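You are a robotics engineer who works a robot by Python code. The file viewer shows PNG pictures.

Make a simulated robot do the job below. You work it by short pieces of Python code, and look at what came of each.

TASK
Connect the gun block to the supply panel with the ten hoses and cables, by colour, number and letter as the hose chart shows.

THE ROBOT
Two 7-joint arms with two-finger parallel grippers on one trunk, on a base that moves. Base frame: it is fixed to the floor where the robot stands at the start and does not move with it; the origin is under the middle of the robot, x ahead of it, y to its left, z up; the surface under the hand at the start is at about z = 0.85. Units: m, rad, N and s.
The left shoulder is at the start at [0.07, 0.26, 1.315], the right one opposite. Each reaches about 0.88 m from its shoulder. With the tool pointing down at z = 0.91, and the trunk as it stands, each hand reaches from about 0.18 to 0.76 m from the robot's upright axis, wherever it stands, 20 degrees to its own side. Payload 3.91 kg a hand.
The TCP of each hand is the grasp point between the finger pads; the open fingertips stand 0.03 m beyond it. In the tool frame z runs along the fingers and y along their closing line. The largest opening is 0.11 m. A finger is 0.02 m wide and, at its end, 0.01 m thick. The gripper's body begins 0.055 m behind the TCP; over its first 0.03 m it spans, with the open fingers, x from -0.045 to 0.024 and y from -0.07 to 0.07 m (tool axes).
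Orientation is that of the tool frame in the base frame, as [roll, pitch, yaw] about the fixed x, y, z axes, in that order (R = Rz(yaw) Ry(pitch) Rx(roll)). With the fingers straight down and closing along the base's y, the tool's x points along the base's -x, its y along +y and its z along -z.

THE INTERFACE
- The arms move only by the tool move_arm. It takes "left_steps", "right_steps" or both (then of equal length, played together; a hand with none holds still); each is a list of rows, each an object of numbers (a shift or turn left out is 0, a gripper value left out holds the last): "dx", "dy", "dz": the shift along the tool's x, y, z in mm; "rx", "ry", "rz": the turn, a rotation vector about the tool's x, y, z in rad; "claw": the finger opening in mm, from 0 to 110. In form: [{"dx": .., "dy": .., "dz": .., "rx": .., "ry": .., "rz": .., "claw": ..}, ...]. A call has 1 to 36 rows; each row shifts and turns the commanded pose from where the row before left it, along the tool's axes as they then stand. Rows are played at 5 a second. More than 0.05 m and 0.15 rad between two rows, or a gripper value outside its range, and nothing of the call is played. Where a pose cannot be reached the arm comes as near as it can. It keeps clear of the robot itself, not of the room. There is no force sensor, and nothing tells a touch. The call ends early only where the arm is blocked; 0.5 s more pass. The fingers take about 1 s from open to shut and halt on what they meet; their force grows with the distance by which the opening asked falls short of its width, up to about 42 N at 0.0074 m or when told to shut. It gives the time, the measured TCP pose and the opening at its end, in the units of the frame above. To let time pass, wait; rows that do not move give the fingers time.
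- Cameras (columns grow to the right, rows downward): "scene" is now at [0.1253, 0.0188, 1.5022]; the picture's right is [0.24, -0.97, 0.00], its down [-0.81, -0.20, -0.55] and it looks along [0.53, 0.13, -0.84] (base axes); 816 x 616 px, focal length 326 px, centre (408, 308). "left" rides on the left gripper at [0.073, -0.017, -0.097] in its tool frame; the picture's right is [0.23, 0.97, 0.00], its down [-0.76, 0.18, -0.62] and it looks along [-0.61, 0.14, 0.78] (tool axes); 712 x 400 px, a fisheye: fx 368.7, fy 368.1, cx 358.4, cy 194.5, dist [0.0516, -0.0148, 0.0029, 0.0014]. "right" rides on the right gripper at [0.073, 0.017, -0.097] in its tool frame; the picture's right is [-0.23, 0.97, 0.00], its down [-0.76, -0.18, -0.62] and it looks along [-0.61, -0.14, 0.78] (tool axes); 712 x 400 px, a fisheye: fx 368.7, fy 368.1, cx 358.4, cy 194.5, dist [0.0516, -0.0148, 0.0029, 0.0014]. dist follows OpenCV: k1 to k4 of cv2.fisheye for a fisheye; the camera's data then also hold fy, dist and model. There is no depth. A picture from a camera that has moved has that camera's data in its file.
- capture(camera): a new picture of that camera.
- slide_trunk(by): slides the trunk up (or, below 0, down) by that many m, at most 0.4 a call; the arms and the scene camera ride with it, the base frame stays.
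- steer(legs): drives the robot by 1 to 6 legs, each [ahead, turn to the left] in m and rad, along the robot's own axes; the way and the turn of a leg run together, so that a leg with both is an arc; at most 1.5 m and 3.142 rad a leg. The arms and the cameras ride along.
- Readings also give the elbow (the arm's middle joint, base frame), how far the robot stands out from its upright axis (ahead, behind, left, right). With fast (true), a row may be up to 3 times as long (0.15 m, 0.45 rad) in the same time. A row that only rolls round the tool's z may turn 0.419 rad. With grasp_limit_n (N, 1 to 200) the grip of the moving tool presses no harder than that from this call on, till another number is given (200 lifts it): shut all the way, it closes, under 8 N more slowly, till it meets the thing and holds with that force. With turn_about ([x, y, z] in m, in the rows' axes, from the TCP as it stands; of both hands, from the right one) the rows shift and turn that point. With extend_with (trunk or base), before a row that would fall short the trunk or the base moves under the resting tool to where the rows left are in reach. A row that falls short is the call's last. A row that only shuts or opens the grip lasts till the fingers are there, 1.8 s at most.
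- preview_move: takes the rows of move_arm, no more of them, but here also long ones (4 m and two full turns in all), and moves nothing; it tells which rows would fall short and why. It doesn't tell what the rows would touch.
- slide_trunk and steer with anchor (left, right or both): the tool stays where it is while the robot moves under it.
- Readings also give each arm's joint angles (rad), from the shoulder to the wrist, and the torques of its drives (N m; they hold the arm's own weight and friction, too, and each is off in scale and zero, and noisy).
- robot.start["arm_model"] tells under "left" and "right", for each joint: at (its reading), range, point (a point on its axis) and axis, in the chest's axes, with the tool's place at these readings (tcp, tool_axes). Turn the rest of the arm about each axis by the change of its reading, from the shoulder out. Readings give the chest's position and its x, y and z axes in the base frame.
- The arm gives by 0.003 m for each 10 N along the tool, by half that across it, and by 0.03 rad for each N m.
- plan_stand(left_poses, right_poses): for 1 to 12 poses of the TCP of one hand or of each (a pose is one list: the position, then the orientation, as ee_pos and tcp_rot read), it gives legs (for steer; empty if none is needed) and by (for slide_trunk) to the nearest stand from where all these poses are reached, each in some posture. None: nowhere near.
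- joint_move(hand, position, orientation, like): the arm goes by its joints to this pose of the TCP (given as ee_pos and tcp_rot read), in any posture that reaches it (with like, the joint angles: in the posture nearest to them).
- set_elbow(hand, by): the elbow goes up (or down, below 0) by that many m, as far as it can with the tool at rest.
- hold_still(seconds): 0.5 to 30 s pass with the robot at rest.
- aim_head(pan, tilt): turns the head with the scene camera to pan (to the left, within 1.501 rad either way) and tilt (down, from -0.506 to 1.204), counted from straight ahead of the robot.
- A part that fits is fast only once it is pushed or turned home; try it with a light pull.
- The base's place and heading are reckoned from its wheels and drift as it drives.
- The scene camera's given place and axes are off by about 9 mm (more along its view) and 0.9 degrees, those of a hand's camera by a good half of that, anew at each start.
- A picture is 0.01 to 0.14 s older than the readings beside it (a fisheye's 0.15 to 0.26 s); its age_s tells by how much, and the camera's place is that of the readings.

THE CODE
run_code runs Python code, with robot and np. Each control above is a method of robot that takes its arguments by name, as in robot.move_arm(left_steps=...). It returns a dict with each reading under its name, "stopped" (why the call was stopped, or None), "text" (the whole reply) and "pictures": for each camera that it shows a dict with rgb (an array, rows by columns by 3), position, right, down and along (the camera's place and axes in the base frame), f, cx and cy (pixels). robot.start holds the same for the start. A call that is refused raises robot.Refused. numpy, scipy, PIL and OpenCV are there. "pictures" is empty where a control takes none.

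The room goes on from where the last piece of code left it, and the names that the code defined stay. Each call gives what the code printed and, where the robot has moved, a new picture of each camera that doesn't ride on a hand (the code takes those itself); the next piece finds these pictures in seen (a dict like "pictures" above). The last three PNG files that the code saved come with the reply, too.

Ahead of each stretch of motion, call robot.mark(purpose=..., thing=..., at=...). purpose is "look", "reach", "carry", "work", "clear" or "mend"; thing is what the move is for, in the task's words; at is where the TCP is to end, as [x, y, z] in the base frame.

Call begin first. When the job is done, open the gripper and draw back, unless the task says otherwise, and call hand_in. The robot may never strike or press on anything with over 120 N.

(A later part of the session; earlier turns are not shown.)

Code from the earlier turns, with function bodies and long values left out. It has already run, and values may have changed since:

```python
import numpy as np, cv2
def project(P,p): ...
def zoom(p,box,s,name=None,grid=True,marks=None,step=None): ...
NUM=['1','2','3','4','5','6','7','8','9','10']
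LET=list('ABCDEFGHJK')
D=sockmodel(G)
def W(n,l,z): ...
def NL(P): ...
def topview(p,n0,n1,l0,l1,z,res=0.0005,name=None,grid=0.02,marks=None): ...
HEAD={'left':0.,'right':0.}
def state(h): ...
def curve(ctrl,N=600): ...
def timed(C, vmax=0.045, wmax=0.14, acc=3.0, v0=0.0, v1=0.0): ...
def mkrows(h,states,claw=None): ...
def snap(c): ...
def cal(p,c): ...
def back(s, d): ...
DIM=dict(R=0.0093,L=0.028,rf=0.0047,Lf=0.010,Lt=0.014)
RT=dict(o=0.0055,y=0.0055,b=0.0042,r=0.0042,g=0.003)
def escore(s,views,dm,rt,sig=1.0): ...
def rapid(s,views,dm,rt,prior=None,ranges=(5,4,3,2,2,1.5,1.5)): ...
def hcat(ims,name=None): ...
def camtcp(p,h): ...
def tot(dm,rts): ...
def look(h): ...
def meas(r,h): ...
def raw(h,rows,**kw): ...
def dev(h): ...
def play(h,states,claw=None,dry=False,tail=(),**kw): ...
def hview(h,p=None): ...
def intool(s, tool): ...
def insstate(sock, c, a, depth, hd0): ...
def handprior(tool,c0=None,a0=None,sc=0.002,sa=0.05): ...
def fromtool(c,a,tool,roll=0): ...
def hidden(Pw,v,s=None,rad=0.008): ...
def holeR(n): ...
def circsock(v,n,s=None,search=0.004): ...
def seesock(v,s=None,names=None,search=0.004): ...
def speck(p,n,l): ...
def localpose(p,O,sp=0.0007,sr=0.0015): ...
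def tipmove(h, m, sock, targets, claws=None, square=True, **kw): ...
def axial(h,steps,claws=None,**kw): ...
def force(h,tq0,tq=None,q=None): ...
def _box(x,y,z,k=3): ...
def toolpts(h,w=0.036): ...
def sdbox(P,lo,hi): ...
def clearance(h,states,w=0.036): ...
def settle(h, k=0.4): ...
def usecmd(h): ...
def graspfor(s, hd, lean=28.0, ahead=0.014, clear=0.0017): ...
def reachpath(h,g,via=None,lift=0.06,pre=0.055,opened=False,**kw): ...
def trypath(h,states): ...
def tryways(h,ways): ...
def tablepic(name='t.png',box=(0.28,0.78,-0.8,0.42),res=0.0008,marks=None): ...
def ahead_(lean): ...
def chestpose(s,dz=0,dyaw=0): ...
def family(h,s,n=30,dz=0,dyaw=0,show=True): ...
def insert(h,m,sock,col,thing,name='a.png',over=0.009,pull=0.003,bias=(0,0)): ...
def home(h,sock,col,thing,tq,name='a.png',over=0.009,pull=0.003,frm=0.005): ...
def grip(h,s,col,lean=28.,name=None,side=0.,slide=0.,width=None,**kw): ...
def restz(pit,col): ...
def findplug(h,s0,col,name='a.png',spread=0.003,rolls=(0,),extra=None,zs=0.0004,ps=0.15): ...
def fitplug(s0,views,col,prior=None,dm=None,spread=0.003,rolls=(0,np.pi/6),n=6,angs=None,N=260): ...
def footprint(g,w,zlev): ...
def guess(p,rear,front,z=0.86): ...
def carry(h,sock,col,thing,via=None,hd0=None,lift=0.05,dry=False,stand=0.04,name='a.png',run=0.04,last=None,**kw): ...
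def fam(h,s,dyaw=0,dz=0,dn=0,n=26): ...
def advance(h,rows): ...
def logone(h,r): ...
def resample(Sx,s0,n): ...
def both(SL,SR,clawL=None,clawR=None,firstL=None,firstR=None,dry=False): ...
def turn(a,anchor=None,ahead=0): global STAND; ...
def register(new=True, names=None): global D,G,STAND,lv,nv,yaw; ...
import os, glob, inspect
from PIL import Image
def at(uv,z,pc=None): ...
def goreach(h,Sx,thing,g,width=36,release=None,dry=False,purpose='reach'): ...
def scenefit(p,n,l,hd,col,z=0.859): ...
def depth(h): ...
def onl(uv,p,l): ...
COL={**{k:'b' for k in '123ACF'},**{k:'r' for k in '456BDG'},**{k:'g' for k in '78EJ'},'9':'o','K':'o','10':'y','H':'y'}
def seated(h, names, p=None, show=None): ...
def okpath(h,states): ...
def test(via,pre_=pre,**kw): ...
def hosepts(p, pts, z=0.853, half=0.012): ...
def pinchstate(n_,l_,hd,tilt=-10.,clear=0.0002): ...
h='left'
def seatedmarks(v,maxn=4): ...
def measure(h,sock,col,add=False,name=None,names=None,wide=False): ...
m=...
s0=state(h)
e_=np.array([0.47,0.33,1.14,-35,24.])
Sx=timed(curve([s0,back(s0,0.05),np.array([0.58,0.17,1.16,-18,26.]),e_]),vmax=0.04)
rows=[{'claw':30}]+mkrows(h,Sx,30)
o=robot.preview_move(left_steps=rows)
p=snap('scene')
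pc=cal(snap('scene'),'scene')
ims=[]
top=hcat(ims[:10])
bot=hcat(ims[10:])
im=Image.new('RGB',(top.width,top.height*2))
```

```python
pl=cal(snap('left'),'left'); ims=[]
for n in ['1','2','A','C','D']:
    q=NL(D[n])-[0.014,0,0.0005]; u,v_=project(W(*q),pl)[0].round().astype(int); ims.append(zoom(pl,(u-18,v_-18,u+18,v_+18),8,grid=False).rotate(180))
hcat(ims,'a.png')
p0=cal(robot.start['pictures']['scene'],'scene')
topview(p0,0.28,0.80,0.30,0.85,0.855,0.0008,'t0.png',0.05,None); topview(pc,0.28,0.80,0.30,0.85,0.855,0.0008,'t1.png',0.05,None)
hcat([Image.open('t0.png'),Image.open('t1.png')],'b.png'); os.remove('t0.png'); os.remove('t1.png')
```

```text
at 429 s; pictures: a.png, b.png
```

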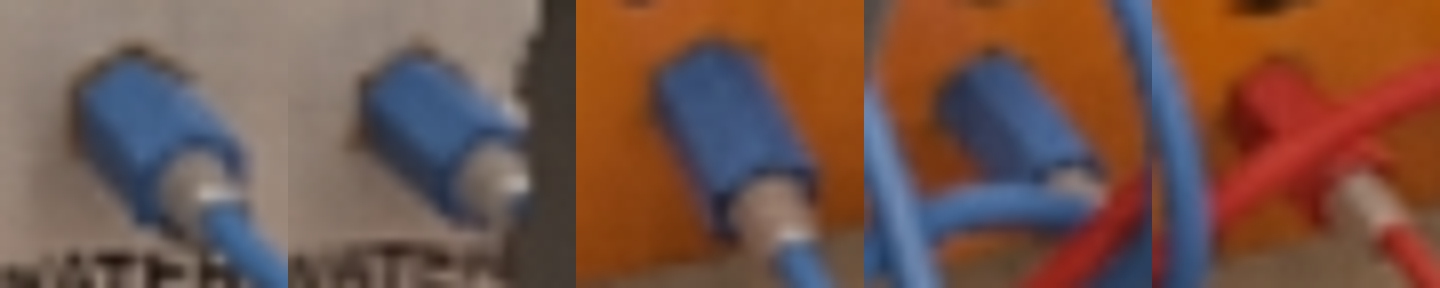

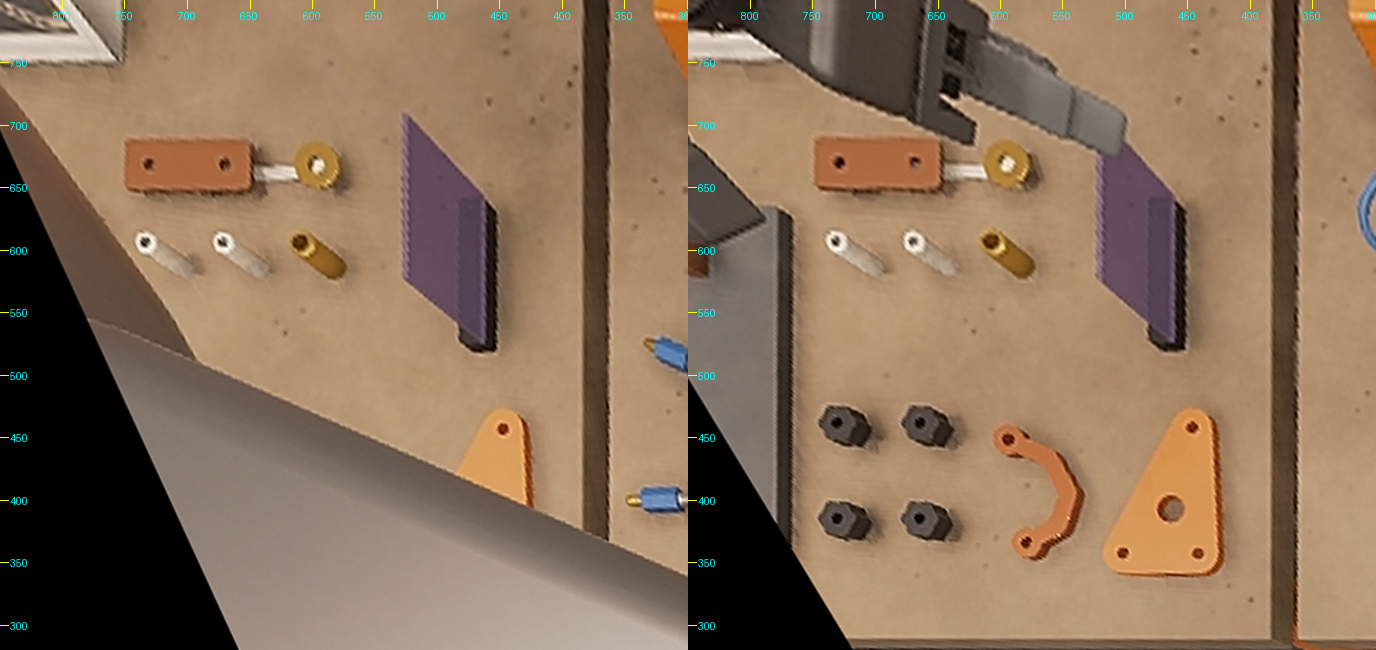

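Request:
hand_in()

```text
Handed in.
```

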